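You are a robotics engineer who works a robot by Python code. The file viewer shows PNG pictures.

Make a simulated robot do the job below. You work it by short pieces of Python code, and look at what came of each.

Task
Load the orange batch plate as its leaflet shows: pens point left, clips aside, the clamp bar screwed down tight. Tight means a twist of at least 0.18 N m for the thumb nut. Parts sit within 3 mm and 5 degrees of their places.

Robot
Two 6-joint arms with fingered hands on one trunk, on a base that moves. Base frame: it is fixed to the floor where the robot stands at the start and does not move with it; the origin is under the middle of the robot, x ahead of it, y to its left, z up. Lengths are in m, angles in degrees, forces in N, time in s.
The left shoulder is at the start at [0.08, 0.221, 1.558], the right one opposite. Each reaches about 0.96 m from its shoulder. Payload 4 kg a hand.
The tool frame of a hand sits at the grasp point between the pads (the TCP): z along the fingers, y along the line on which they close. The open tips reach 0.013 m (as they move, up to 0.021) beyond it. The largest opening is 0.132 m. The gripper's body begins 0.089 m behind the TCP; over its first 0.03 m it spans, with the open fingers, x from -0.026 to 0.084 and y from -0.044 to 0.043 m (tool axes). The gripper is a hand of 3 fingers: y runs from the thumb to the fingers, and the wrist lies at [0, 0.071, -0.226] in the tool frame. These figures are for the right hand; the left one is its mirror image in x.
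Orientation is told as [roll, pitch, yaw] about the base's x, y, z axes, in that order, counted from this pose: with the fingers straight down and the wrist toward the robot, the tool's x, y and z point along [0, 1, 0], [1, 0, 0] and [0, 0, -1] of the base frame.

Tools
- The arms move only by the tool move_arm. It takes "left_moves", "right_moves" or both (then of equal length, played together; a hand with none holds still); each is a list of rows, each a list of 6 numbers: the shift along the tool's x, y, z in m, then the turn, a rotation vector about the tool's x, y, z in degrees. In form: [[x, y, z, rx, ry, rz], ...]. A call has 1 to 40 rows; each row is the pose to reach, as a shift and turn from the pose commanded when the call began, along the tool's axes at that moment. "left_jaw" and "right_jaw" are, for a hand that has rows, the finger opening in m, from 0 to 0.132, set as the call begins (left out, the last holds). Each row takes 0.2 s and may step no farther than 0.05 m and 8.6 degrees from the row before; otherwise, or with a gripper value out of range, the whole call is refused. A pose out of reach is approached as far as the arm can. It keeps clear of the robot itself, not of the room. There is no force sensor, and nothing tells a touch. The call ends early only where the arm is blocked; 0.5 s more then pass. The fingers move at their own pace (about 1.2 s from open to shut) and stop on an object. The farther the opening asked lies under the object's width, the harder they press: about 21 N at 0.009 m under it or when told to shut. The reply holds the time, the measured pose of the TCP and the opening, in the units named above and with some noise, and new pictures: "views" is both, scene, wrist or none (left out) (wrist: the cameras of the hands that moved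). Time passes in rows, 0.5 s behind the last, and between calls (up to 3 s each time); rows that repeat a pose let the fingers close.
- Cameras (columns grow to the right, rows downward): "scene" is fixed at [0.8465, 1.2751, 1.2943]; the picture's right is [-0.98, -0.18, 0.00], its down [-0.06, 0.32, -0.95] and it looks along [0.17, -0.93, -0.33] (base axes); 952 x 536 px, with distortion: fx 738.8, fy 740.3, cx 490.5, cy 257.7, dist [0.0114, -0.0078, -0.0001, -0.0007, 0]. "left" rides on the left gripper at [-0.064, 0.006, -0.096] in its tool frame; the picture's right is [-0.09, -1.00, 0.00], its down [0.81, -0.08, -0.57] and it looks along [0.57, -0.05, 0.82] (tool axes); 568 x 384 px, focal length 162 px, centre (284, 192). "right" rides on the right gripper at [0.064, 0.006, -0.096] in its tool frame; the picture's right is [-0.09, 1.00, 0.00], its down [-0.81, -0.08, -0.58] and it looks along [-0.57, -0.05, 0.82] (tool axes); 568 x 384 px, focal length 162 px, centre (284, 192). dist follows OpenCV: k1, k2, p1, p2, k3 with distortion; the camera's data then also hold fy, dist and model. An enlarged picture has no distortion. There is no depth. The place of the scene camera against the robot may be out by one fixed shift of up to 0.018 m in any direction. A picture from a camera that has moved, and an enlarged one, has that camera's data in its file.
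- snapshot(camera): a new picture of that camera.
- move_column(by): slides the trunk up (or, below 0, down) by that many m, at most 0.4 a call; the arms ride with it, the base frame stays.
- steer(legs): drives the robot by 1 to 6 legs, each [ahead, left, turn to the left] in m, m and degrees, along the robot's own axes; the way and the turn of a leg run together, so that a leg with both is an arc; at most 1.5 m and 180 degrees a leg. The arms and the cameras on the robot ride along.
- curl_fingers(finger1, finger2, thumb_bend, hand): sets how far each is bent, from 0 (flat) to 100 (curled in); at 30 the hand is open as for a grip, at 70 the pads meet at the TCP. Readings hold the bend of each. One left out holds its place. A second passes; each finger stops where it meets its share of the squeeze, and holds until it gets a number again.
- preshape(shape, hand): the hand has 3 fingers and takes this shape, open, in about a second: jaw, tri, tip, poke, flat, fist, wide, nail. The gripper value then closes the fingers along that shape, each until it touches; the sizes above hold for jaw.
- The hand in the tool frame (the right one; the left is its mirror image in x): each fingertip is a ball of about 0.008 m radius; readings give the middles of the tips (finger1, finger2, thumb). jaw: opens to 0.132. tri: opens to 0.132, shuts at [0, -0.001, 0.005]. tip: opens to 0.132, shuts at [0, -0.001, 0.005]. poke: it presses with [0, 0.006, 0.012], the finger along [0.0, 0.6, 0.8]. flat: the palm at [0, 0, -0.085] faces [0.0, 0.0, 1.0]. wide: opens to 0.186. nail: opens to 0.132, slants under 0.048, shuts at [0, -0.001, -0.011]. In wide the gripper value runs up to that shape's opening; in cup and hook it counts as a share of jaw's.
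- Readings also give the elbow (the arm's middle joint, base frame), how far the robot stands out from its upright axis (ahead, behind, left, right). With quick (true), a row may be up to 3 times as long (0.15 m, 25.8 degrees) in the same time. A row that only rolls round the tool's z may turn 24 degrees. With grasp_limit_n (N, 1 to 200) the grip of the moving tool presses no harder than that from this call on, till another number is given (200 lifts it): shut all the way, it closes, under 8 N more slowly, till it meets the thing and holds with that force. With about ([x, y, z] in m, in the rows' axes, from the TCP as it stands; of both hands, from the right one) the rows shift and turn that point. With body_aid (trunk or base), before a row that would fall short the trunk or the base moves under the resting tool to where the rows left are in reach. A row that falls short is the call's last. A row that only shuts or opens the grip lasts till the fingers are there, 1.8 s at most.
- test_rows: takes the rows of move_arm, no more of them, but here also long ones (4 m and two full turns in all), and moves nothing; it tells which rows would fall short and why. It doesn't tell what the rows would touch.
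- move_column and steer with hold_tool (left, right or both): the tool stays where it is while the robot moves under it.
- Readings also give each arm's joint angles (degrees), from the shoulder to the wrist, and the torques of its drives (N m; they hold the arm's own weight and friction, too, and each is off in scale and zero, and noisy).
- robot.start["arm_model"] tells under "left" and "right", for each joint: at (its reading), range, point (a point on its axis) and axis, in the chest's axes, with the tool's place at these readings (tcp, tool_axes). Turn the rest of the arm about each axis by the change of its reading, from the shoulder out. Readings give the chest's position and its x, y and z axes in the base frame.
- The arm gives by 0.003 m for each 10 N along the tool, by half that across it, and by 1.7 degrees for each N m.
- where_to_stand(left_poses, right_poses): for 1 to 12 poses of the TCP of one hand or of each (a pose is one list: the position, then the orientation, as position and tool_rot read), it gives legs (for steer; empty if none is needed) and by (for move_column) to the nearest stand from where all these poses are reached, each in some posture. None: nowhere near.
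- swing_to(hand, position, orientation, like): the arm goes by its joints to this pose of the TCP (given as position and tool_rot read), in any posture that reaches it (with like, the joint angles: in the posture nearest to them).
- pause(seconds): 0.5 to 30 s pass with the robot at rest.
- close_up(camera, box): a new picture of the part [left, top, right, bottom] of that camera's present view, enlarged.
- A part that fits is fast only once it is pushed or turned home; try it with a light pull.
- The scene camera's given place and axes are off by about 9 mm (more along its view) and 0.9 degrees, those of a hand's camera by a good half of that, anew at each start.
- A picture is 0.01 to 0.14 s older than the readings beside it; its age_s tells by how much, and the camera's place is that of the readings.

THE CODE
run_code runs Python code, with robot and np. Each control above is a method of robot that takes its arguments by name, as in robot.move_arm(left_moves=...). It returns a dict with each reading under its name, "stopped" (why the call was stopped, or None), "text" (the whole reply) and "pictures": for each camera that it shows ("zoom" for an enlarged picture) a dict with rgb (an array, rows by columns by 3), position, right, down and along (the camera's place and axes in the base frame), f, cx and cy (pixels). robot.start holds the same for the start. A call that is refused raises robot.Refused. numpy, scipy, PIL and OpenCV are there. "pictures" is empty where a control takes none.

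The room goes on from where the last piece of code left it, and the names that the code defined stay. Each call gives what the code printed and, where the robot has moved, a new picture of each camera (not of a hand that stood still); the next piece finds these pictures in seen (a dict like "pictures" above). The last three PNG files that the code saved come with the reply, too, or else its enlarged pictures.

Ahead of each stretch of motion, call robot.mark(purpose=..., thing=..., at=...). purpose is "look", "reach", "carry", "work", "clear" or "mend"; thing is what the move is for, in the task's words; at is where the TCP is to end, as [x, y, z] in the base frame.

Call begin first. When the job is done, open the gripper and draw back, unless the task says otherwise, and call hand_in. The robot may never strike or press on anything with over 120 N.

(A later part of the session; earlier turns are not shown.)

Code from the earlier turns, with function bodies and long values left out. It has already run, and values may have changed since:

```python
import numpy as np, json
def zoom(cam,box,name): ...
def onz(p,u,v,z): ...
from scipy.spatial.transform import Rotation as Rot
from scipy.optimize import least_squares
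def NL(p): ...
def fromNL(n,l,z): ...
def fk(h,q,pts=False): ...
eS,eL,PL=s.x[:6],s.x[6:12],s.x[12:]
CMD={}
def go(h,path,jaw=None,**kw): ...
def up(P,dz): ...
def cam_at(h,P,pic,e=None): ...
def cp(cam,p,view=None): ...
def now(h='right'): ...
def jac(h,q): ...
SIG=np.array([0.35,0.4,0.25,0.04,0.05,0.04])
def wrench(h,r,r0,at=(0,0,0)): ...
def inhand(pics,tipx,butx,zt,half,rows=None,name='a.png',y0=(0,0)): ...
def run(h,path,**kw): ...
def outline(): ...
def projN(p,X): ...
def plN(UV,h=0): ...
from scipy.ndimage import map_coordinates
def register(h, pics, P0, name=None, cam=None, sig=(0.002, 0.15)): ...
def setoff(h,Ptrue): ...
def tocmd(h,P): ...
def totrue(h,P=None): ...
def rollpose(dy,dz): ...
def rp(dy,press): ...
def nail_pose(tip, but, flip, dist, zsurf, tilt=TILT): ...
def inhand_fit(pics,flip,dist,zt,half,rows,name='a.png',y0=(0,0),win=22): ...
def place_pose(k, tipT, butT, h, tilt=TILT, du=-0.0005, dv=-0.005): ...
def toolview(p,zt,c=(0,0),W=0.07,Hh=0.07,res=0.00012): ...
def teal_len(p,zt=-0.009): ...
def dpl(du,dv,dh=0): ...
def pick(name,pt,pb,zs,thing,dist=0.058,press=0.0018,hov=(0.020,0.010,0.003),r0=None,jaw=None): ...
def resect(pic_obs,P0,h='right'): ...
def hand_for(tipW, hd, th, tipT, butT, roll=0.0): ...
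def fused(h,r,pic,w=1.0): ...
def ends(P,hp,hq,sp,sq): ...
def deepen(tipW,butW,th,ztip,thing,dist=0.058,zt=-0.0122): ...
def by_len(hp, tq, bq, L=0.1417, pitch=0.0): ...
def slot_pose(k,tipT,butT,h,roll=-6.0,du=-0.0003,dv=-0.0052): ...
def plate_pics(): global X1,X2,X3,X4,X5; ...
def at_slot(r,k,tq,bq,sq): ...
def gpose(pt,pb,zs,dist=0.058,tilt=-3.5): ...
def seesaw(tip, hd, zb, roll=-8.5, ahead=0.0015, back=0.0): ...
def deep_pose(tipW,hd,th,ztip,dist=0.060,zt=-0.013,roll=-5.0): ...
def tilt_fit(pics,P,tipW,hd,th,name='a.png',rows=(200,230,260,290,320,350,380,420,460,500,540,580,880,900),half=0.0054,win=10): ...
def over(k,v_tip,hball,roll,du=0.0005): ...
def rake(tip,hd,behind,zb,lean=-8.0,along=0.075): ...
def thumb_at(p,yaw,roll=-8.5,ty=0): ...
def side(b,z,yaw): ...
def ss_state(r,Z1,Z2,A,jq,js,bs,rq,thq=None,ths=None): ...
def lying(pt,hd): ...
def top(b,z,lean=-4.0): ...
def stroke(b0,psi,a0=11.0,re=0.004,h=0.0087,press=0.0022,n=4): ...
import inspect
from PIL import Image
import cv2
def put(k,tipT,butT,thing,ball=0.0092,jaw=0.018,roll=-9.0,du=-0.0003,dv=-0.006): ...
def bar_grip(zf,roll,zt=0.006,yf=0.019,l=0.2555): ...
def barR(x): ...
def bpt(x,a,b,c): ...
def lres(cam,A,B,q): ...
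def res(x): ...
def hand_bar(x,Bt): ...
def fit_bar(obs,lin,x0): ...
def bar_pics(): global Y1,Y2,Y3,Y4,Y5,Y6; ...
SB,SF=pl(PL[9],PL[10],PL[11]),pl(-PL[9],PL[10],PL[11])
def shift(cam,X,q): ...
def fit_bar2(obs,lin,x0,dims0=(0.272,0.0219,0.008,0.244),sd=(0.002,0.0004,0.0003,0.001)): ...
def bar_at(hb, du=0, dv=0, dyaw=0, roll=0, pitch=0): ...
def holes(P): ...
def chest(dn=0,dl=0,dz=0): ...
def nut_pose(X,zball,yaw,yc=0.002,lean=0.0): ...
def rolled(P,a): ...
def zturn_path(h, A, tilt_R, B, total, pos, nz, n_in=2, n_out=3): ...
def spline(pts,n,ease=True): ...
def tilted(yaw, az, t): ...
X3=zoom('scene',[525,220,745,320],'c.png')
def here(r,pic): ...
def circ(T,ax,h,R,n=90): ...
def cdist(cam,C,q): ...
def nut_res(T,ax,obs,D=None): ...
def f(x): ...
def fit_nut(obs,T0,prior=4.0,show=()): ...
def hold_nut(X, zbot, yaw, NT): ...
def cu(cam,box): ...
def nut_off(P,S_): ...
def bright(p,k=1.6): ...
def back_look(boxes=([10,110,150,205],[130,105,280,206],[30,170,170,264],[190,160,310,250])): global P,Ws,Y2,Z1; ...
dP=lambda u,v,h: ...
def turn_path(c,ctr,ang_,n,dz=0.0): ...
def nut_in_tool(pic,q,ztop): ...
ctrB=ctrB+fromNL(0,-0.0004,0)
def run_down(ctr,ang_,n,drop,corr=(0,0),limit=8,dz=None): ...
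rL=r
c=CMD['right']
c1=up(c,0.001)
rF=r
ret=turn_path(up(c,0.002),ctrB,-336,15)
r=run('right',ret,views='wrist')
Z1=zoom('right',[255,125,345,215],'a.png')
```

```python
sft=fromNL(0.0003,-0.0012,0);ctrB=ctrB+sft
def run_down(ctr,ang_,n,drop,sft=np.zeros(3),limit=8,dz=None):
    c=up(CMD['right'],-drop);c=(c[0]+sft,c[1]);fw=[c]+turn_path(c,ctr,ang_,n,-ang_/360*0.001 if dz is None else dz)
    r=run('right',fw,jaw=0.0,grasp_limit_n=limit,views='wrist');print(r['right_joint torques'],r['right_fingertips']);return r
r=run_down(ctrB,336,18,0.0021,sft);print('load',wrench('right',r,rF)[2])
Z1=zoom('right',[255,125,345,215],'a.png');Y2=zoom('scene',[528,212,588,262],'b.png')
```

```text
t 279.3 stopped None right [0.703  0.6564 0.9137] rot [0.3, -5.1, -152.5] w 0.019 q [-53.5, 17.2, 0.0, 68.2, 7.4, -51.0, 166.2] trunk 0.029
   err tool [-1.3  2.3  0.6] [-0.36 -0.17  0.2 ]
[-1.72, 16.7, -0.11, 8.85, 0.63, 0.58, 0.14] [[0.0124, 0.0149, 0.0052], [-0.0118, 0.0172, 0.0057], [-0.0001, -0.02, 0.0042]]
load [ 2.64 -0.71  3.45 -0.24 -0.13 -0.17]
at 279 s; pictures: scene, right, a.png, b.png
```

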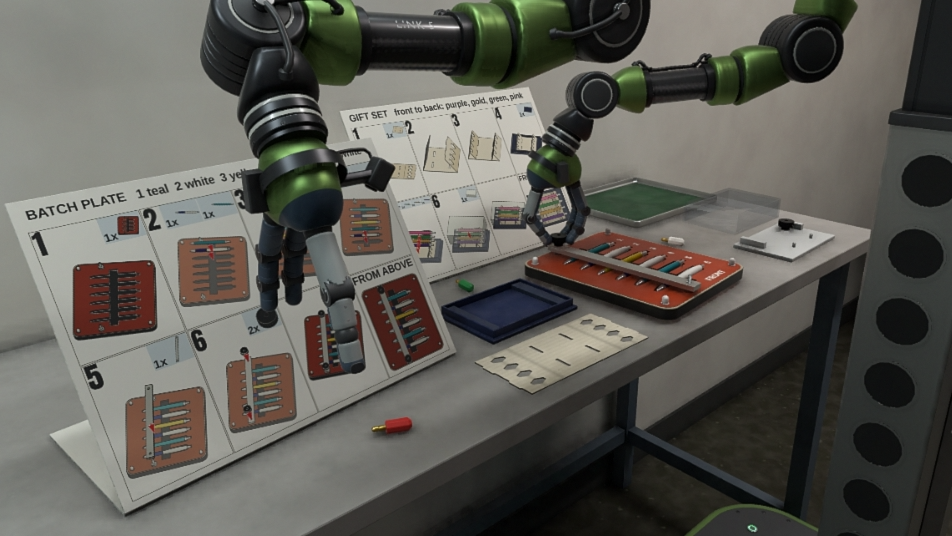

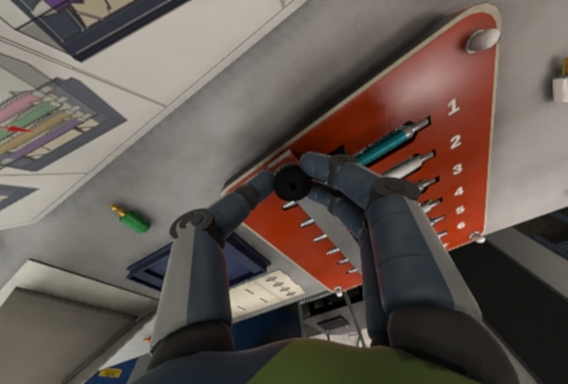

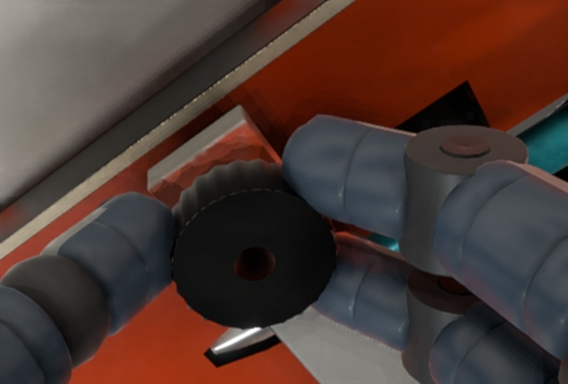

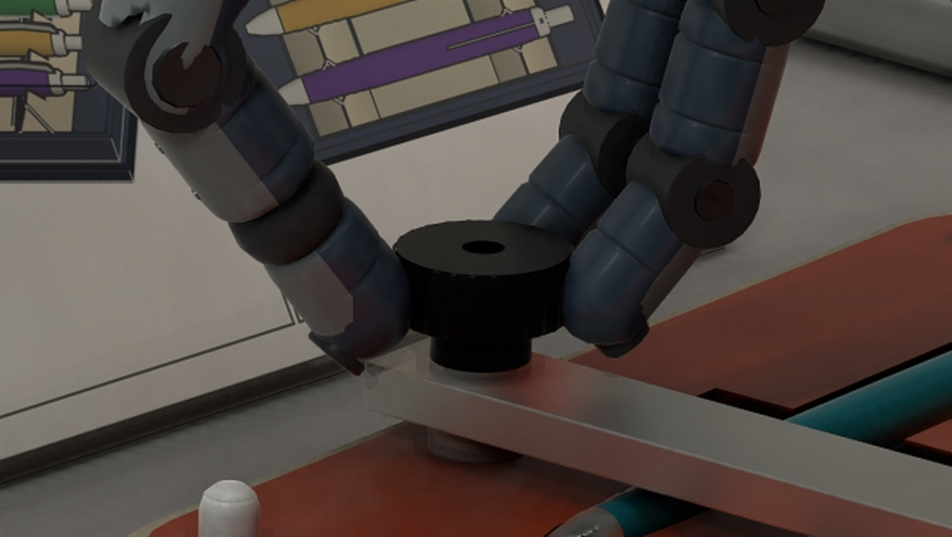

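```python
def swing_back(ctr,ang_,n,rise=0.002,jaw=0.037):
    c=CMD['right'];r=run('right',[up(c,0.001)]+turn_path(up(c,rise),ctr,-ang_,n),jaw=jaw,views='wrist');print(r['right_joint torques']);return r
r=swing_back(ctrB,336,15,0.0024)
Z1=zoom('right',[255,125,345,215],'a.png');Y2=zoom('scene',[528,212,588,262],'b.png');Y2b=zoom('scene',[545,228,572,250],'c.png')
def boost(p,name):
    im=cv2.GaussianBlur(p['rgb'],(0,0),1.2).astype(float);Image.fromarray((255*np.clip(im/140,0,1)**0.7).astype(np.uint8)).save(name)
boost(Y2b,'c.png')
```

```text
t 283.1 stopped None right [0.7049 0.6574 0.9178] rot [0.6, -4.7, -176.2] w 0.0371 q [-56.0, 17.5, 0.0, 68.3, -11.9, -52.0, -160.2] trunk 0.029
   err tool [-0.5  0.7 -1.2] [ 0.04  0.15 -0.1 ]
[0.18, 16.02, -0.12, 7.28, -0.08, 0.45, -0.19]
at 283 s; pictures: scene, right, a.png, b.png, c.png
```

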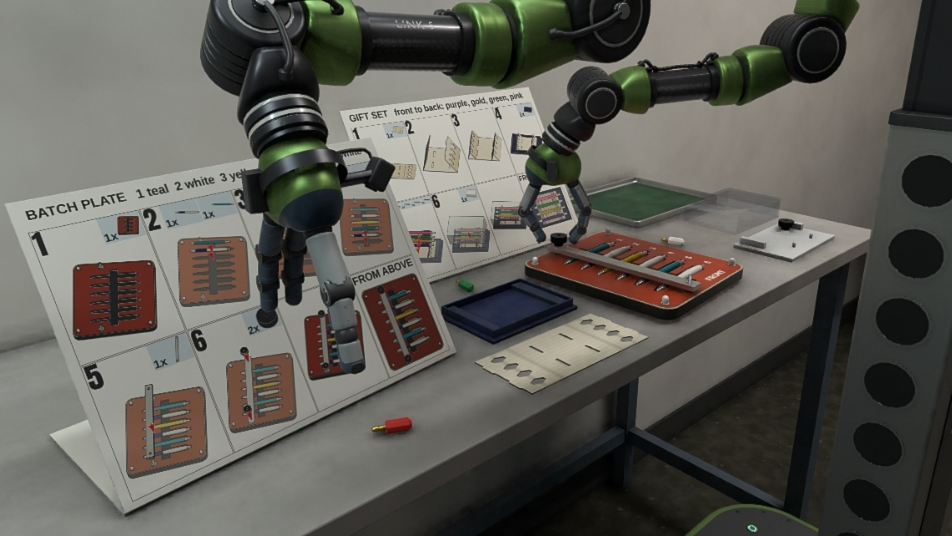

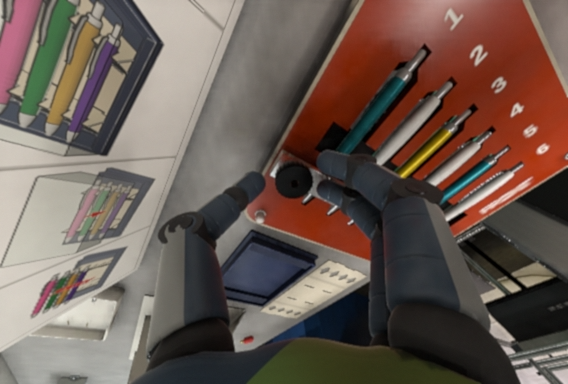

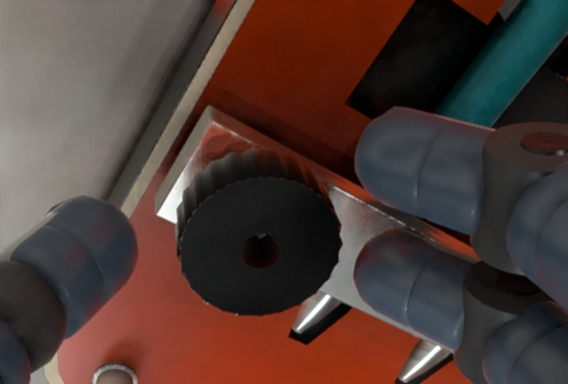

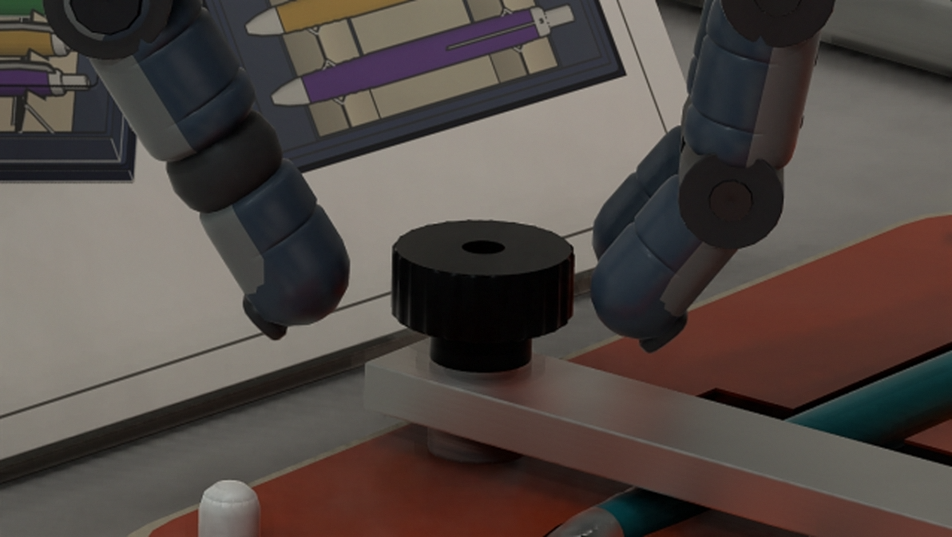

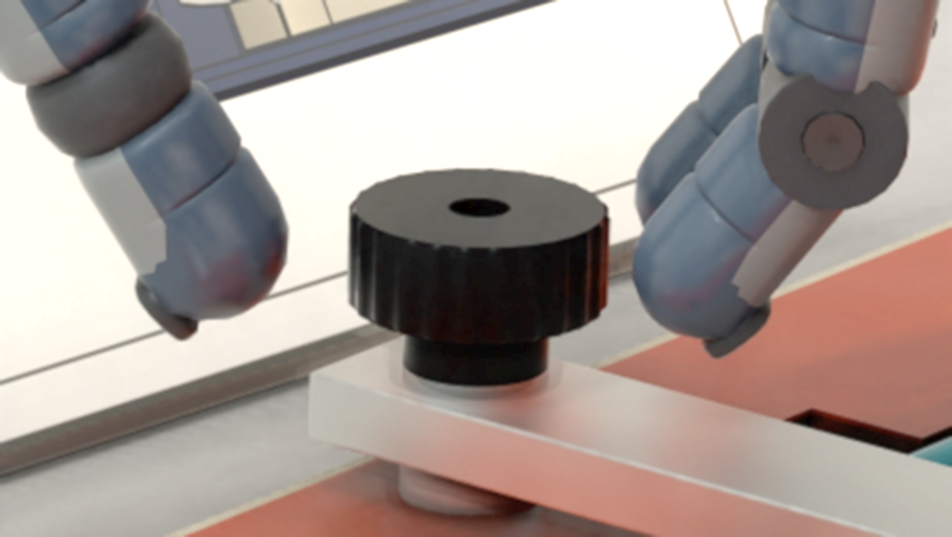

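```python
nut_in_tool(Z1,(262,250),0.9161)
sft=fromNL(-0.0005,0.0,0);ctrB=ctrB+sft
r=run_down(ctrB,336,18,0.0024,sft);print('load',wrench('right',r,rF)[2])
Z1=zoom('right',[255,125,345,215],'a.png');Y2=zoom('scene',[528,212,588,262],'b.png');Y2b=zoom('scene',[545,228,572,250],'c.png');boost(Y2b,'c.png')
```

```text
nut in tool [-0.9  2.2  0.8] world [0.7019 0.6578 0.9161]
t 287.5 stopped None right [0.7024 0.6561 0.9135] rot [0.4, -5.0, -152.2] w 0.0202 q [-53.4, 17.1, 0.0, 68.1, 7.7, -50.7, 165.8] trunk 0.029
   err tool [-1.3  2.7 -0.1] [-0.26 -0.05 -0.1 ]
[-2.01, 16.05, -0.47, 8.3, 0.58, 0.61, 0.13] [[0.0121, 0.0145, 0.0048], [-0.0122, 0.0159, 0.0053], [0.0003, -0.021, 0.0039]]
load [ 3.21  0.06  1.72 -0.21 -0.31 -0.25]
at 287 s; pictures: scene, right, a.png, b.png, c.png
```

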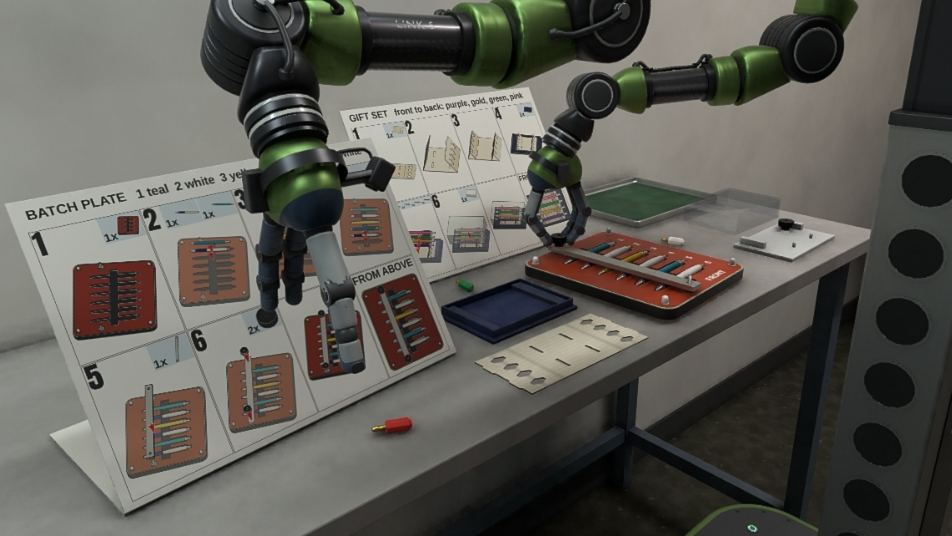

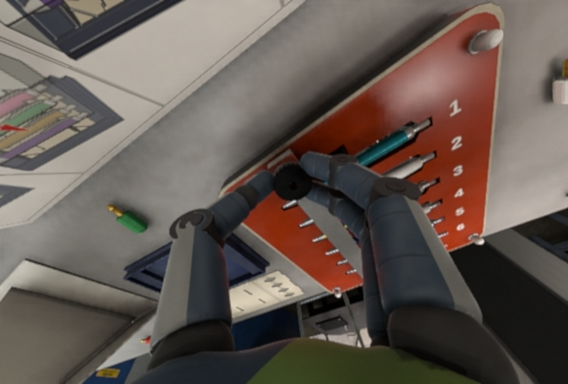

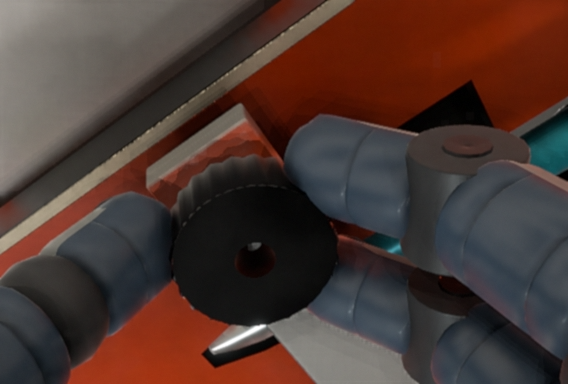

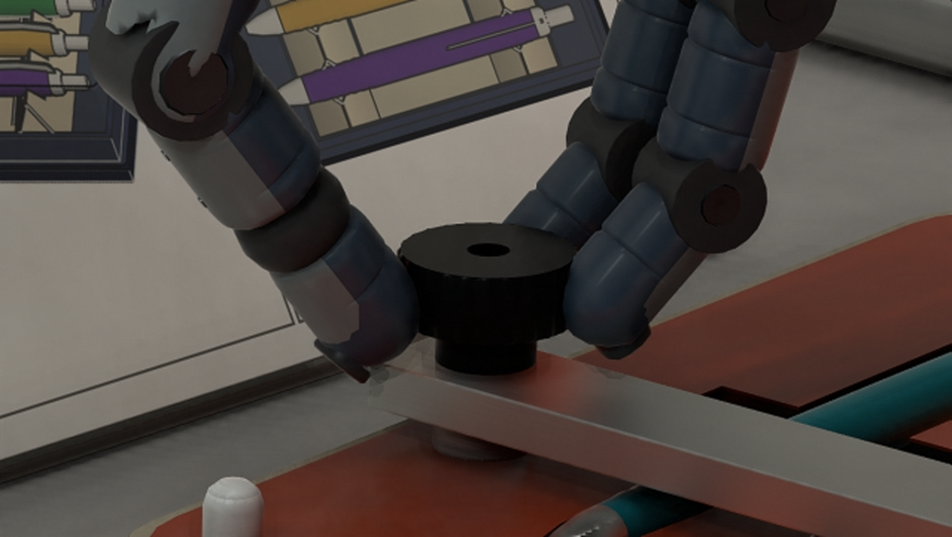

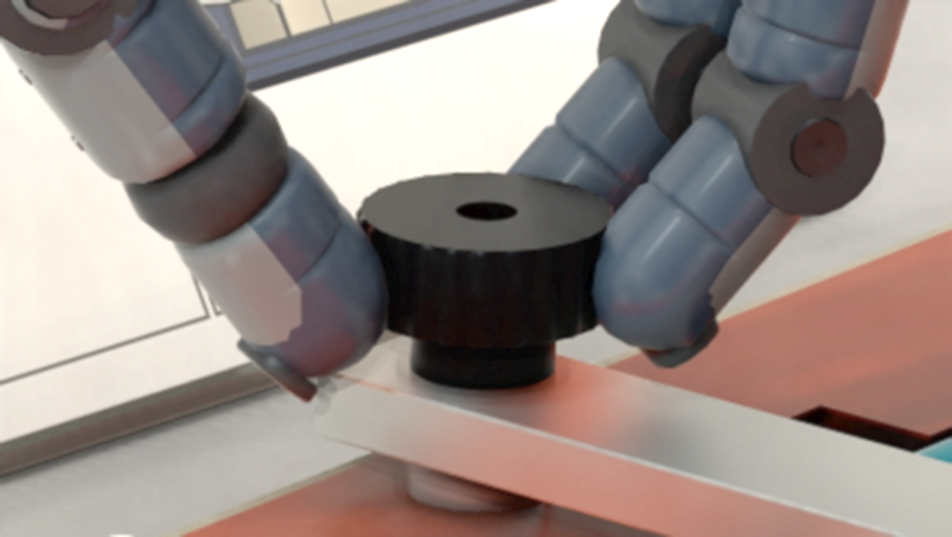

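```python
for i in range(3):
    q=robot.snapshot(camera='right');print({k:v for k,v in q.items() if 'torq' in k or k=='time_s'})
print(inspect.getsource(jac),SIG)
J=jac('right',r['right_joint angles']);print(J.round(2))
```

```text
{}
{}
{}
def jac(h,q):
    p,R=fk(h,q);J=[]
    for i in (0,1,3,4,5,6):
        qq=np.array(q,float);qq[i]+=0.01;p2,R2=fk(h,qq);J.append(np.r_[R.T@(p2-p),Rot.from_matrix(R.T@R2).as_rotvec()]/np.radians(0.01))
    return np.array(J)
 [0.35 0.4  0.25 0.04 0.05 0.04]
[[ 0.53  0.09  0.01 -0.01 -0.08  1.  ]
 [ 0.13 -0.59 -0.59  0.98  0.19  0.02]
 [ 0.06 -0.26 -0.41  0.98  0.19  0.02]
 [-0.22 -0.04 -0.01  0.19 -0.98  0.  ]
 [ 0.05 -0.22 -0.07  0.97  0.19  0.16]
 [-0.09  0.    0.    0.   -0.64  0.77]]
at 287 s; pictures: none, as the robot has not moved
```

```python
r=swing_back(ctrB,170,8,0.002);rS=r
Z0=zoom('right',[255,125,345,215],'c.png')
r=run_down(ctrB,100,7,0.0018,limit=8);print(r['right_joint angles'])
Z1=zoom('right',[255,125,345,215],'a.png');Y2b=zoom('scene',[545,228,572,250],'b.png');boost(Y2b,'b.png')
```

```text
t 289.9 stopped None right [0.702  0.6565 0.9158] rot [0.7, -4.5, 17.6] w 0.0369 q [-54.1, 42.6, 0.0, 26.0, 0.5, -103.8, -0.4] trunk 0.029
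   err tool [ 0.8  0.4 -0.6] [0.24 0.24 0.1 ]
[-0.52, 21.31, -0.14, 5.82, -0.07, -0.35, -0.21]
t 292.1 stopped None right [0.7025 0.659  0.915 ] rot [0.2, -4.6, -82.6] w 0.0203 q [-48.9, 25.6, 0.0, 55.5, 35.9, -79.6, 88.4] trunk 0.029
   err tool [ 0.3 -0.7 -2. ] [ 0.14 -0.28  0.3 ]
[-2.05, 16.37, -0.34, 7.13, 1.35, -0.27, 0.04] [[0.0123, 0.0144, 0.0053], [-0.012, 0.018, 0.0044], [-0.0003, -0.0191, 0.003]]
[-48.9, 25.6, 0.0, 55.5, 35.9, -79.6, 88.4]
at 292 s; pictures: scene, right, c.png, a.png, b.png
```

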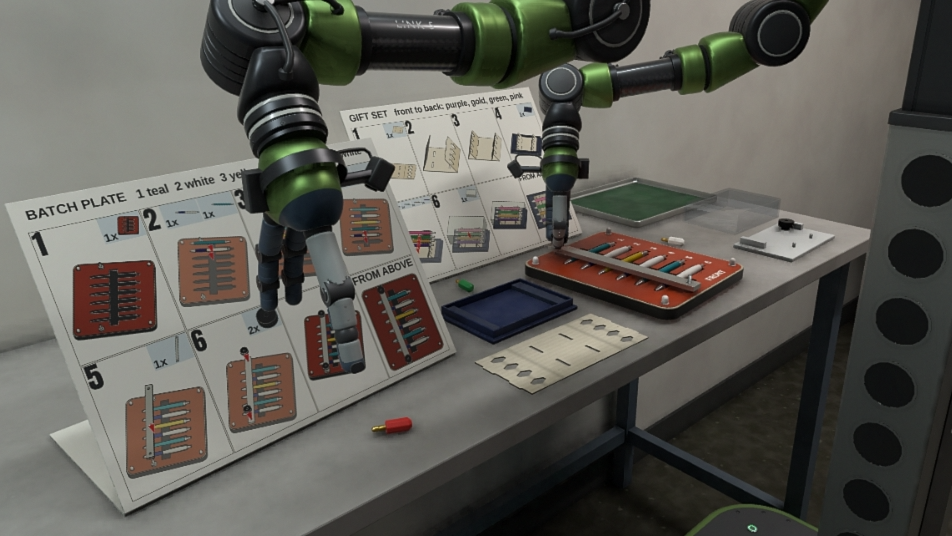

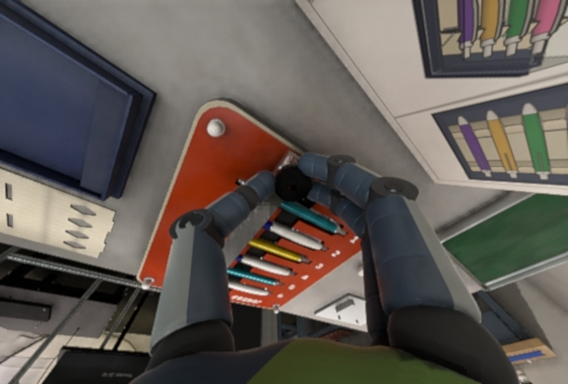

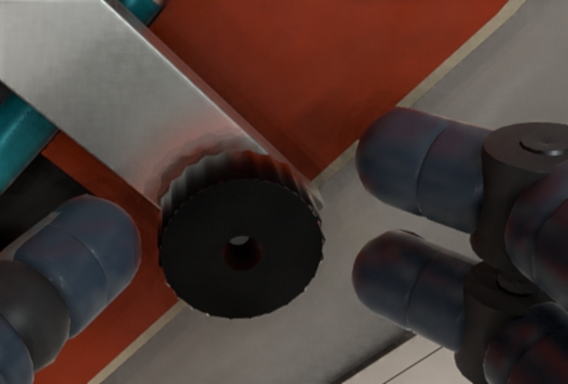

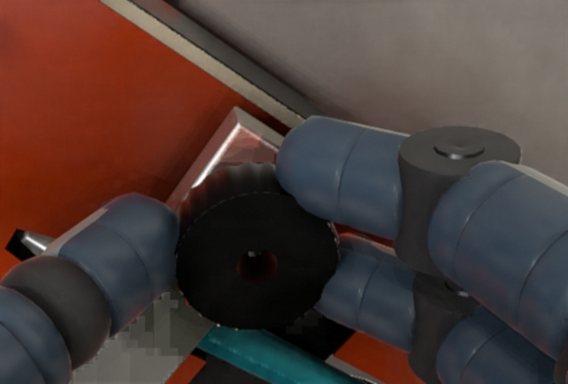

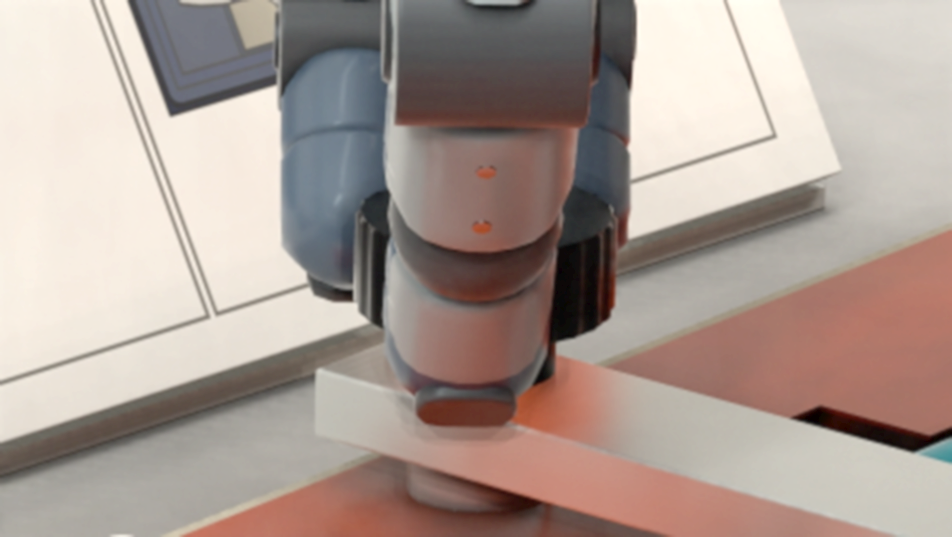

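```python
SAMP=[([-67.5,9.0,0,73.5,32.0,-99.2,63.6],[0.31,12.29,-0.37,6.96,0.43,-0.15,-0.14]),([-56.1,17.5,0,68.7,-11.8,-52.5,-160.2],[0.37,14.99,-0.18,7.83,-0.1,0.43,-0.18]),([-56.2,17.7,0,68.1,-12.3,-52,-159.5],[0.32,15.41,-0.22,7.88,-0.09,0.5,-0.21]),([-56.0,17.5,0,68.3,-11.9,-52,-160.2],[0.18,16.02,-0.12,7.28,-0.08,0.45,-0.19])]
seenq=set()
for k,v in list(globals().items()):
    if isinstance(v,dict) and 'right_joint torques' in v and k not in ('r','rL','r1_','rA','q'):
        key=tuple(v['right_joint angles'])+tuple(v['right_joint torques'])
        if key not in seenq: seenq.add(key);SAMP.append((v['right_joint angles'],v['right_joint torques']));print(k,v['time_s'],v['right_joint angles'],v['right_joint torques'])
def greg(q):
    p,R=fk('right',q);J=jac('right',q);g=R.T@np.array([0,0,-1.]);A=np.zeros((3,6))
    for i in range(3): A[i,:3]=np.cross(g,J[3+i,3:]);A[i,3+i]=1
    return A
A=np.vstack([greg(q) for q,t in SAMP]);b=np.concatenate([t[4:] for q,t in SAMP]);GW=least_squares(lambda x:A@x-b,np.zeros(6),loss='soft_l1',f_scale=0.04).x;print(GW);print((A@GW-b).reshape(-1,3).round(2).T)
def twist(q,t):
    dt=np.array(t)[4:]-greg(q)@GW;J=jac('right',q);d1=t[0]+0.05
    Rw=fk('right',q)[1];up_=Rw.T@np.array([0,0,-1.]);at=np.array([0,0.002,0.004]);Af=J[:,:3]+np.cross(J[:,3:],at)
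    M=np.c_[Af,J[:,3:]@up_,J[:,3],J[:,4]][[0,3,4,5]];y=np.r_[d1,dt];sg=np.array([0.4,0.04,0.05,0.03])
    M2=np.vstack([M/sg[:,None],np.diag([0.01,0.01,1/3.,0.01,1/0.04,1/0.04])]);x=np.linalg.lstsq(M2,np.r_[y/sg,np.zeros(6)],rcond=None)[0];sd=np.sqrt(np.diag(np.linalg.inv(M2.T@M2)))
    print('force',x[:3].round(1),'twist %.2f +- %.2f'%(x[3],sd[3]),'dt',y.round(2));return x[3]
tw=lambda r:twist(r['right_joint angles'],r['right_joint torques'])
qe=[-53.5,17.3,0,68.3,7.6,-51,165.9]
for t in ([-0.13,12.61,-0.03,6.39,-0.08,0.09,-0.18],[-2.63,15.96,-0.03,8.48,0.95,0.61,0.16],[-2.01,15.66,-0.2,7.9,0.74,0.67,0.16],[-1.72,16.7,-0.11,8.85,0.63,0.58,0.14],[-2.01,16.05,-0.47,8.3,0.58,0.61,0.13]): twist(qe,t)
tw(r)
```

```text
st0 0.0 [45.7, 40.9, 0.0, 33.0, -28.0, -102.6, -44.8] [0.15, 20.85, -0.3, 6.19, -0.37, -0.36, -0.16]
r1 3.6 [45.7, 41.1, 0.0, 32.7, -28.0, -102.5, -44.8] [-0.41, 20.89, -0.27, 6.85, -0.35, -0.49, -0.09]
r3 13.8 [-4.5, 0.8, 0.0, 100.6, -40.8, -103.0, -91.8] [-0.11, 9.01, -0.42, 7.54, -0.55, -0.13, -0.2]
r4 15.9 [-5.0, 4.5, 0.0, 84.1, -39.3, -94.2, -82.3] [-0.16, 10.65, 0.11, 6.76, -0.49, -0.06, -0.13]
r5 17.3 [-4.6, 5.6, 0.0, 76.9, -39.2, -89.2, -78.8] [0.21, 10.66, -0.38, 6.91, -0.54, -0.05, -0.22]
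rr 169.6 [-9.9, 0.7, 0.0, 85.5, 8.2, -57.4, 163.1] [0.02, 10.08, -0.26, 7.74, -0.06, 0.2, -0.11]
r6 18.4 [-4.6, 5.5, 0.0, 77.0, -39.2, -89.2, -78.7] [0.46, 9.78, -0.29, 6.28, -0.48, -0.13, -0.17]
r7 19.7 [-4.7, 4.6, 0.0, 82.7, -39.3, -93.0, -81.8] [-0.06, 11.2, -0.38, 7.46, -0.55, -0.15, -0.19]
r8 21.8 [-4.5, 5.7, 0.0, 76.4, -39.4, -88.8, -78.5] [-0.62, 9.99, -0.02, 5.28, 0.04, 0.15, -0.17]
r9 22.9 [-4.6, 5.8, 0.0, 76.3, -39.4, -88.9, -78.4] [-0.54, 8.61, -0.53, 4.75, 0.14, 0.07, -0.11]
r10 24.4 [-4.8, 4.4, 0.0, 82.8, -39.3, -92.9, -81.6] [-0.07, 10.7, -0.24, 7.25, -0.53, -0.15, -0.18]
r11 29.8 [-4.3, 6.5, 0.0, 72.5, -39.5, -86.1, -77.2] [-1.0, 10.68, -0.42, 5.5, 0.12, 0.32, 0.03]
r12 31.2 [-4.5, 6.6, 0.0, 72.1, -39.6, -85.9, -76.8] [-0.36, 9.39, -0.33, 4.86, 0.16, 0.06, -0.17]
r13 32.5 [-4.6, 5.4, 0.0, 77.9, -39.3, -89.6, -79.7] [-0.14, 10.85, -0.08, 7.17, -0.58, -0.19, -0.22]
r14 36.4 [-50.0, 29.9, 0.0, 44.4, 27.5, -103.3, 44.2] [0.19, 18.42, -0.07, 5.75, 0.4, -0.3, -0.19]
r15 39.0 [-46.4, 8.4, 0.0, 80.8, 23.3, -114.7, 43.8] [-0.12, 11.54, -0.12, 6.86, 0.26, -0.39, -0.14]
r16 40.3 [-46.3, 7.8, 0.0, 79.4, 24.4, -114.2, 43.4] [0.21, 11.15, -0.28, 6.53, 0.32, -0.26, -0.19]
r17 42.4 [-45.5, 10.6, 0.0, 75.1, 23.0, -113.3, 41.5] [0.31, 12.7, -0.38, 6.18, 0.28, -0.26, -0.24]
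r18 45.5 [-42.2, 16.7, 0.0, 67.0, 22.0, -111.8, 39.6] [0.32, 14.74, -0.28, 6.87, 0.26, -0.26, -0.19]
r19 46.8 [-42.2, 18.9, 0.0, 59.8, 20.5, -108.5, 35.9] [1.14, 13.72, -0.18, 4.67, -0.33, 0.18, -0.17]
r20 48.1 [-42.1, 18.7, 0.0, 60.0, 20.5, -108.3, 35.6] [0.25, 13.43, 0.12, 5.88, -0.09, 0.08, -0.16]
r21 50.2 [-51.0, 27.8, 0.0, 46.9, 26.1, -99.4, 46.5] [-0.55, 17.93, -0.4, 5.87, 0.41, -0.21, -0.16]
r22 51.9 [-42.2, 18.4, 0.0, 62.7, 20.9, -111.7, 35.7] [0.12, 15.23, -0.67, 6.51, 0.21, -0.29, -0.13]
r23 52.9 [-42.1, 19.3, 0.0, 59.1, 20.5, -109.2, 34.6] [0.74, 14.37, -0.27, 4.92, -0.05, 0.11, -0.19]
r24 54.2 [-42.1, 19.3, 0.0, 59.0, 20.4, -109.2, 34.6] [0.29, 13.78, -0.15, 5.72, -0.07, -0.02, -0.2]
r25 55.5 [-42.1, 18.5, 0.0, 62.2, 20.7, -111.4, 35.5] [-0.1, 15.52, -0.01, 6.35, 0.27, -0.42, -0.16]
r26 56.9 [-41.3, 21.6, 0.0, 55.0, 21.8, -110.4, 33.6] [0.1, 15.47, -0.23, 5.34, 0.05, 0.33, -0.24]
r27 58.1 [-41.3, 21.6, 0.0, 54.8, 21.8, -110.2, 33.5] [0.39, 14.76, -0.41, 6.33, -0.04, 0.05, -0.2]
r28 60.2 [-48.4, 35.9, 0.0, 31.4, 27.3, -97.2, 40.5] [-0.47, 18.85, -0.3, 5.79, 0.44, -0.15, -0.2]
r29 61.3 [-49.8, 32.3, 0.0, 37.6, 28.1, -98.9, 42.9] [-0.26, 17.87, -0.07, 6.11, 0.4, -0.44, -0.11]
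r30 65.4 [-1.8, 13.6, 0.0, 68.1, 40.5, -83.2, 84.7] [-0.05, 13.76, -0.1, 6.81, 0.42, 0.01, -0.21]
r31 66.8 [-2.1, 15.6, 0.0, 60.3, 41.2, -78.3, 81.4] [0.97, 11.88, -0.11, 5.63, 0.02, 0.07, -0.26]
r32 67.9 [-2.1, 15.6, 0.0, 60.2, 41.2, -78.3, 81.4] [0.12, 12.05, -0.01, 5.54, -0.13, 0.07, -0.15]
r33 69.6 [-2.2, 8.5, 0.0, 70.6, 40.1, -86.5, 88.9] [0.3, 11.75, 0.08, 7.18, 0.54, -0.08, -0.19]
r34 72.2 [-3.8, 8.9, 0.0, 70.1, 37.5, -86.1, 89.4] [0.13, 12.73, -0.16, 6.69, 0.44, -0.12, -0.12]
r35 75.7 [-54.7, 21.6, 0.0, 57.6, 25.7, -101.3, 49.4] [-0.17, 15.93, -0.3, 6.32, 0.42, -0.2, -0.21]
r36 77.8 [-54.0, 21.0, 0.0, 57.1, 26.4, -99.5, 48.1] [-0.21, 14.02, -0.19, 5.26, 0.46, -0.48, -0.17]
r0 249.9 [-50.9, 35.6, 0.0, 40.9, 22.3, -103.9, 38.6] [0.12, 20.08, -0.46, 6.15, 0.27, -0.28, -0.26]
rF 271.1 [-53.5, 17.3, 0.0, 68.4, 7.8, -51.0, 165.9] [-0.51, 15.15, 0.18, 7.5, 0.11, 0.35, -0.15]
rS 289.9 [-54.1, 42.6, 0.0, 26.0, 0.5, -103.8, -0.4] [-0.52, 21.31, -0.14, 5.82, -0.07, -0.35, -0.21]
[-0.0095  0.4818 -0.8672 -0.0041  0.0441 -0.172 ]
[[-0.06 -0.03 -0.05 -0.05  0.04  0.02  0.08  0.01  0.07  0.12  0.01  0.07 -0.51 -0.61  0.05 -0.59 -0.63  0.11 -0.08 -0.01 -0.05 -0.02 -0.01  0.56  0.32 -0.11  0.03
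   0.29  0.3  -0.03  0.21  0.3  -0.12 -0.07  0.05  0.44  0.59 -0.07 -0.01 -0.13 -0.16 -0.01 -0.05  0.08]
 [ 0.01 -0.   -0.07 -0.02  0.06  0.19  0.19  0.04  0.    0.16  0.08  0.13 -0.2  -0.12  0.13 -0.38 -0.12  0.15  0.01  0.17  0.01  0.   -0.   -0.47 -0.37 -0.03 -0.01
  -0.42 -0.29  0.12 -0.68 -0.4  -0.16  0.14  0.   -0.08 -0.08 -0.    0.04  0.    0.3   0.02  0.1  -0.01]
 [-0.04  0.    0.03  0.01 -0.02 -0.09  0.02 -0.05  0.04 -0.07 -0.01  0.01 -0.01 -0.07  0.   -0.21 -0.01  0.04  0.01 -0.04  0.01  0.06  0.01 -0.01 -0.02 -0.02 -0.05
   0.01  0.02 -0.02  0.06  0.02  0.02 -0.07  0.03  0.08 -0.03  0.04 -0.03  0.03 -0.01  0.08 -0.03  0.03]]
force [0.2 1.6 0.3] twist 0.02 +- 0.04 dt [-0.08 -0.13 -0.36 -0.  ]
force [-3.8 -1.8  0.4] twist -0.02 +- 0.04 dt [-2.58  0.9   0.16  0.34]
force [-2.8 -1.7  0.4] twist 0.09 +- 0.04 dt [-1.96  0.69  0.22  0.34]
force [-2.4 -1.2  0.4] twist 0.12 +- 0.04 dt [-1.67  0.58  0.13  0.32]
force [-2.2 -1.4  0.7] twist 0.12 +- 0.04 dt [-1.96  0.53  0.16  0.31]
force [-1.6 -3.8 -0.7] twist 0.09 +- 0.04 dt [-2.    0.95 -0.32  0.22]
at 292 s; pictures: none, as the robot has not moved
```

```python
c=CMD['right'];Za=zoom('right',[268,158,320,208],'c.png')
r=run('right',turn_path(c,ctrB,70,6,-0.0002),views='wrist');print(r['right_joint torques'],r['right_fingertips']);tw(r)
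Zb=zoom('right',[268,158,320,208],'a.png');Y2b=zoom('scene',[545,228,572,250],'b.png');boost(Y2b,'b.png');boost(Za,'c.png');boost(Zb,'a.png')
```

```text
t 293.9 stopped None right [0.7034 0.6568 0.9147] rot [0.2, -4.5, -152.6] w 0.0199 q [-53.4, 16.9, 0.0, 68.4, 8.0, -50.4, 166.0] trunk 0.029
   err tool [-0.7  1.8 -1.7] [ 0.24 -0.28  0.3 ]
[-2.84, 16.1, -0.54, 8.35, 0.92, 0.7, 0.26] [[0.0123, 0.0144, 0.0053], [-0.0126, 0.0169, 0.005], [-0.0003, -0.0191, 0.003]]
force [-3.6 -2.2  0.9] twist 0.12 +- 0.04 dt [-2.79  0.86  0.25  0.44]
at 294 s; pictures: scene, right, b.png, c.png, a.png
```

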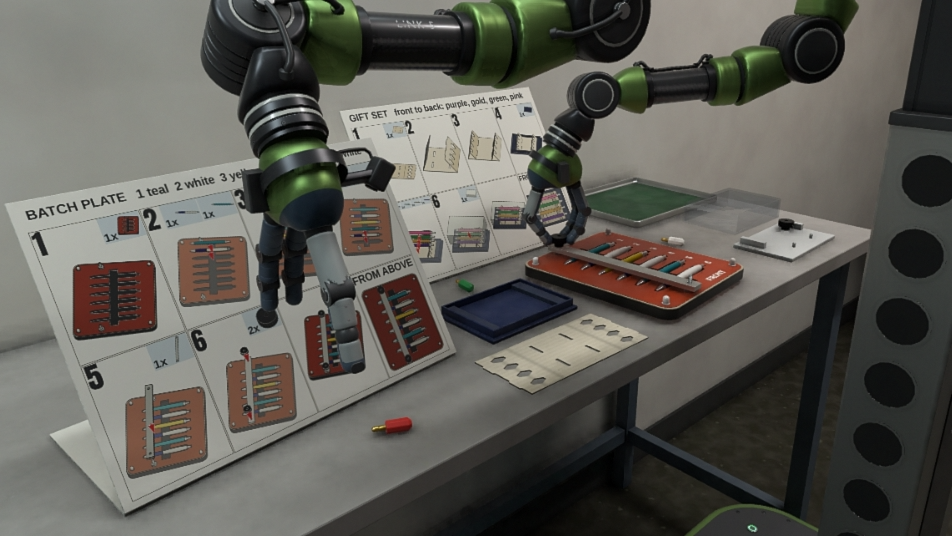

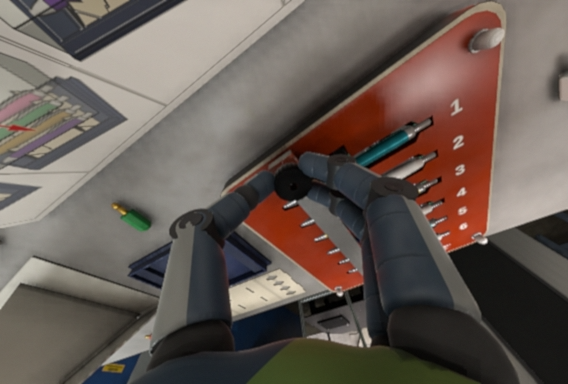

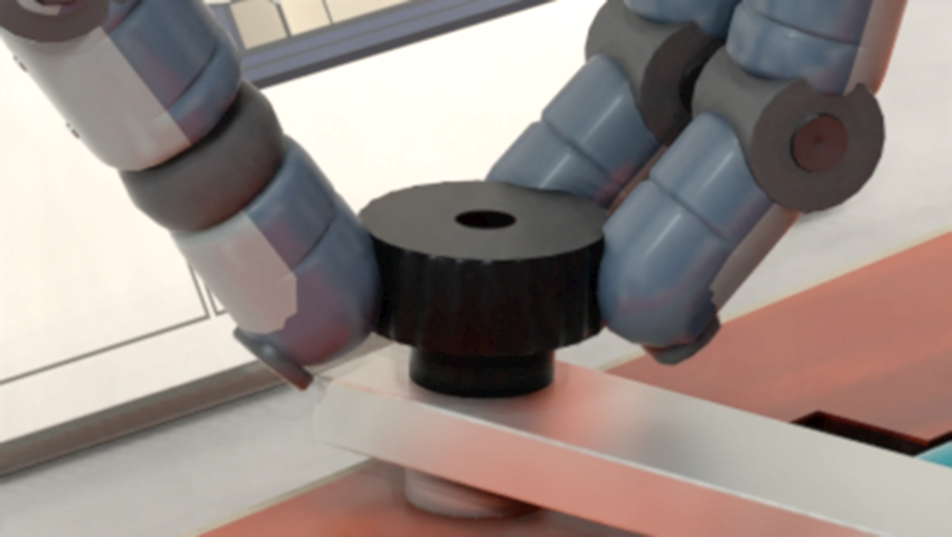

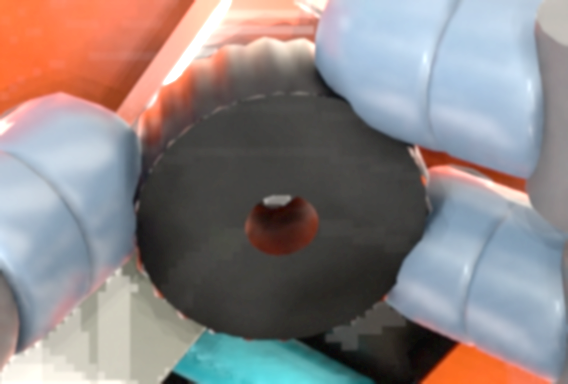

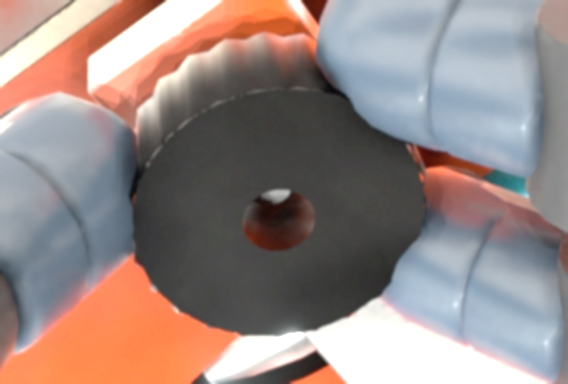

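```python
r=swing_back(ctrB,128,6,0.0012);Z0=zoom('right',[255,125,345,215],'c.png');tw(r)
Y2a=cu('scene',[520,225,750,325])
```

```text
t 295.9 stopped None right [0.6994 0.6571 0.9151] rot [0.4, -4.6, -24.3] w 0.0364 q [-51.0, 36.8, 0.0, 36.6, 21.9, -101.1, 37.4] trunk 0.029
   err tool [ 0.8 -2.5 -1.2] [ 0.14 -0.06  0.  ]
[-0.83, 20.35, -0.17, 6.44, 0.19, -0.28, -0.23]
force [-0.  -0.7  2.5] twist -0.08 +- 0.04 dt [-0.78 -0.06 -0.01 -0.05]
at 297 s; pictures: scene, right, c.png
```

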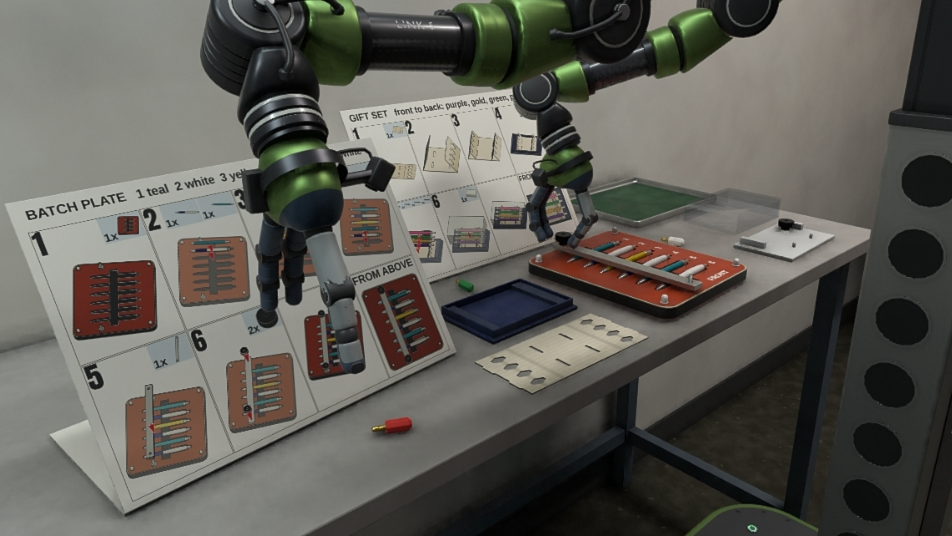

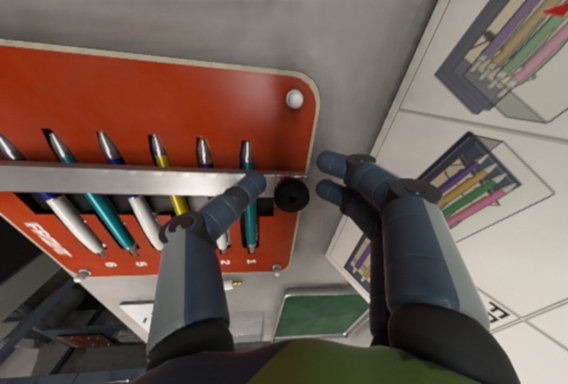

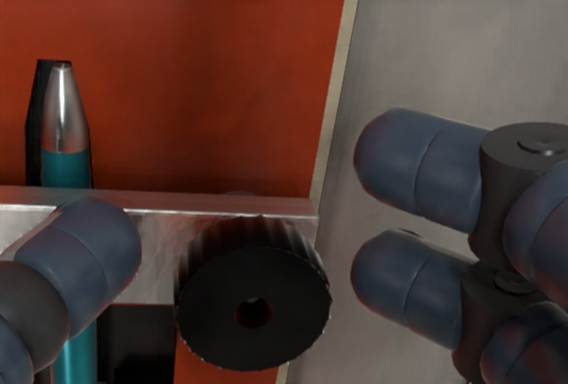

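```python
Image.fromarray(Y2a['rgb']).save('a.png');Y2b=zoom('scene',[540,225,600,262],'b.png');boost(Y2b,'b.png');P=here(r,Z0);print(NL(P[0]),[NL(P[0]+P[1]@np.array(t)) for t in r['right_fingertips']])
Z3=zoom('right',[205,140,305,225],'c.png')
```

```text
[0.6989 0.6573 0.9146] [array([0.722 , 0.6744, 0.9109]), array([0.7276, 0.6513, 0.9107]), array([0.6733, 0.6516, 0.908 ])]
at 297 s; pictures: a.png, b.png, c.png
```

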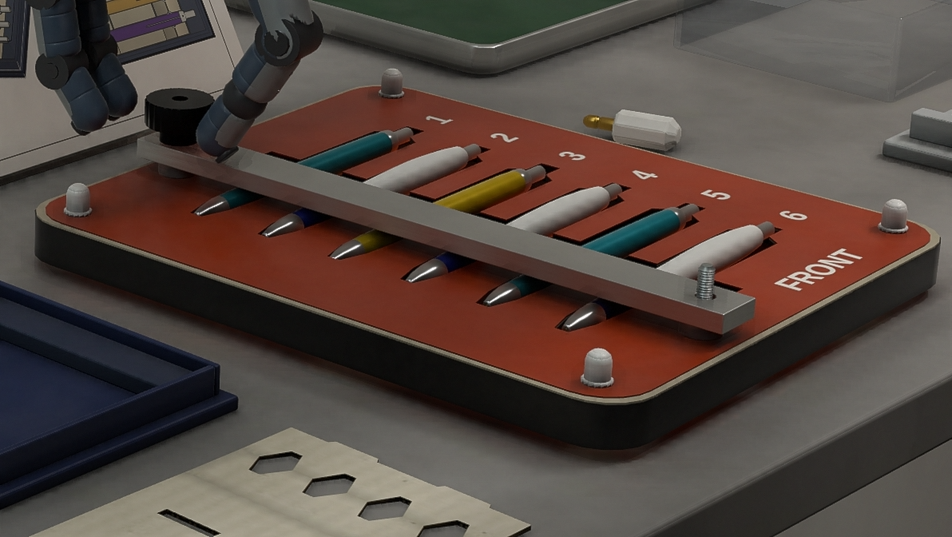

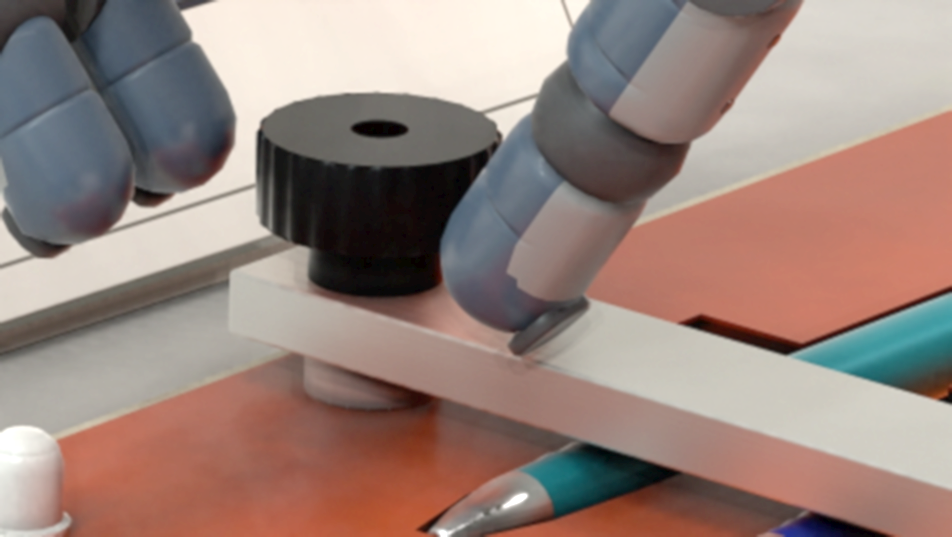

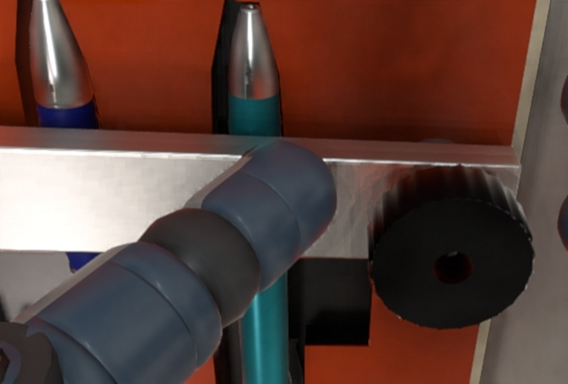

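```python
x3=cp('scene',X3);ya=cp('scene',Y2a);zc=PL[2]+PL[7]
old=np.array([onz(x3,*q,z) for q,z in [((351,88),zc),((890,217),zc),((605,381),zc),((39,215),zc),((711,290),SF[2])]])
new=np.array([onz(ya,*q,z) for q,z in [((392,71),zc),((895,202),zc),((598,351),zc),((77,186),zc),((706,266),SF[2])]])
print([NL(b-a).round(4) for a,b in zip(old,new)])
def rigid(old,new):
    a,b=old[:,:2]-old[:,:2].mean(0),new[:,:2]-new[:,:2].mean(0);th=np.arctan2((a[:,0]*b[:,1]-a[:,1]*b[:,0]).sum(),(a*b).sum());Rz=np.array([[np.cos(th),-np.sin(th)],[np.sin(th),np.cos(th)]])
    return th,Rz,new[:,:2].mean(0)-Rz@old[:,:2].mean(0)
th,Rz2,t2=rigid(old,new);PL_start=PL.copy();PL=PL.copy();PL[:2]=Rz2@PL_start[:2]+t2;PL[3]+=np.degrees(th);print(np.degrees(th),NL(np.r_[PL[:2]-PL_start[:2],0]))
Ws=[cu('right',b) for b in ([0,115,150,216],[130,115,280,216],[30,190,170,284],[200,170,320,270])]
P0=here(r,Ws[0]);P=register('right',[bright(w) for w in Ws],P0,sig=(0.003,0.5));P=register('right',[bright(w) for w in Ws],P,sig=(0.003,0.5));print(NL(P[0]-P0[0]),Rot.from_matrix(P[1]@P0[1].T).as_rotvec(degrees=True))
def pen_sheet(P,pics,name,hh=-0.001):
    # top view of the plate from hand pictures
    us=np.arange(-0.105,0.105,1/5000.);vs=np.arange(0.078,-0.088,-1/5000.);U,V=np.meshgrid(us,vs);X=plN(np.c_[U.ravel(),V.ravel()]);X[:,2]+=hh;out=np.zeros((len(X),3),np.uint8)
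    for p in pics:
        q,z=projN(cam_at('right',P,p),X);H_,W_=p['rgb'].shape[:2];ok=(q[:,0]>0)&(q[:,0]<W_-1)&(q[:,1]>0)&(q[:,1]<H_-1)&(z>0)
        for k in range(3): out[ok,k]=np.clip(map_coordinates(255*(p['rgb'][...,k]/255.)**0.7,[q[ok,1],q[ok,0]],order=1),0,255)
    im=out.reshape(*U.shape,3).copy()
    for k in range(1,7):
        u=(3.5-k)*PL[4];x=int((u+0.105)*5000)
        for v in (0.0658,-0.0762): cv2.drawMarker(im,(x,int((0.078-v)*5000)),(0,255,0),cv2.MARKER_CROSS,14,1)
    Image.fromarray(im).save(name)
pen_sheet(P,Ws,'a.png')
```

```text
[array([-0.007, -0.016,  0.   ]), array([-0.0082, -0.0029,  0.    ]), array([ 0.0026, -0.0028,  0.    ]), array([ 0.0034, -0.0142,  0.    ]), array([ 0.    , -0.0033,  0.    ])]
-2.8980863304097424 [-0.0019 -0.009   0.    ]
register: n 279 inl 241 med 0.112 d mm [ 1.05  1.03 -0.56] deg [-0.17  0.04 -0.14]
register: n 279 inl 241 med 0.111 d mm [0.   0.   0.01] deg [-0. -0.  0.]
[ 0.0002  0.0015 -0.0006] [-0.1784  0.0413 -0.1389]
at 297 s; pictures: a.png
```

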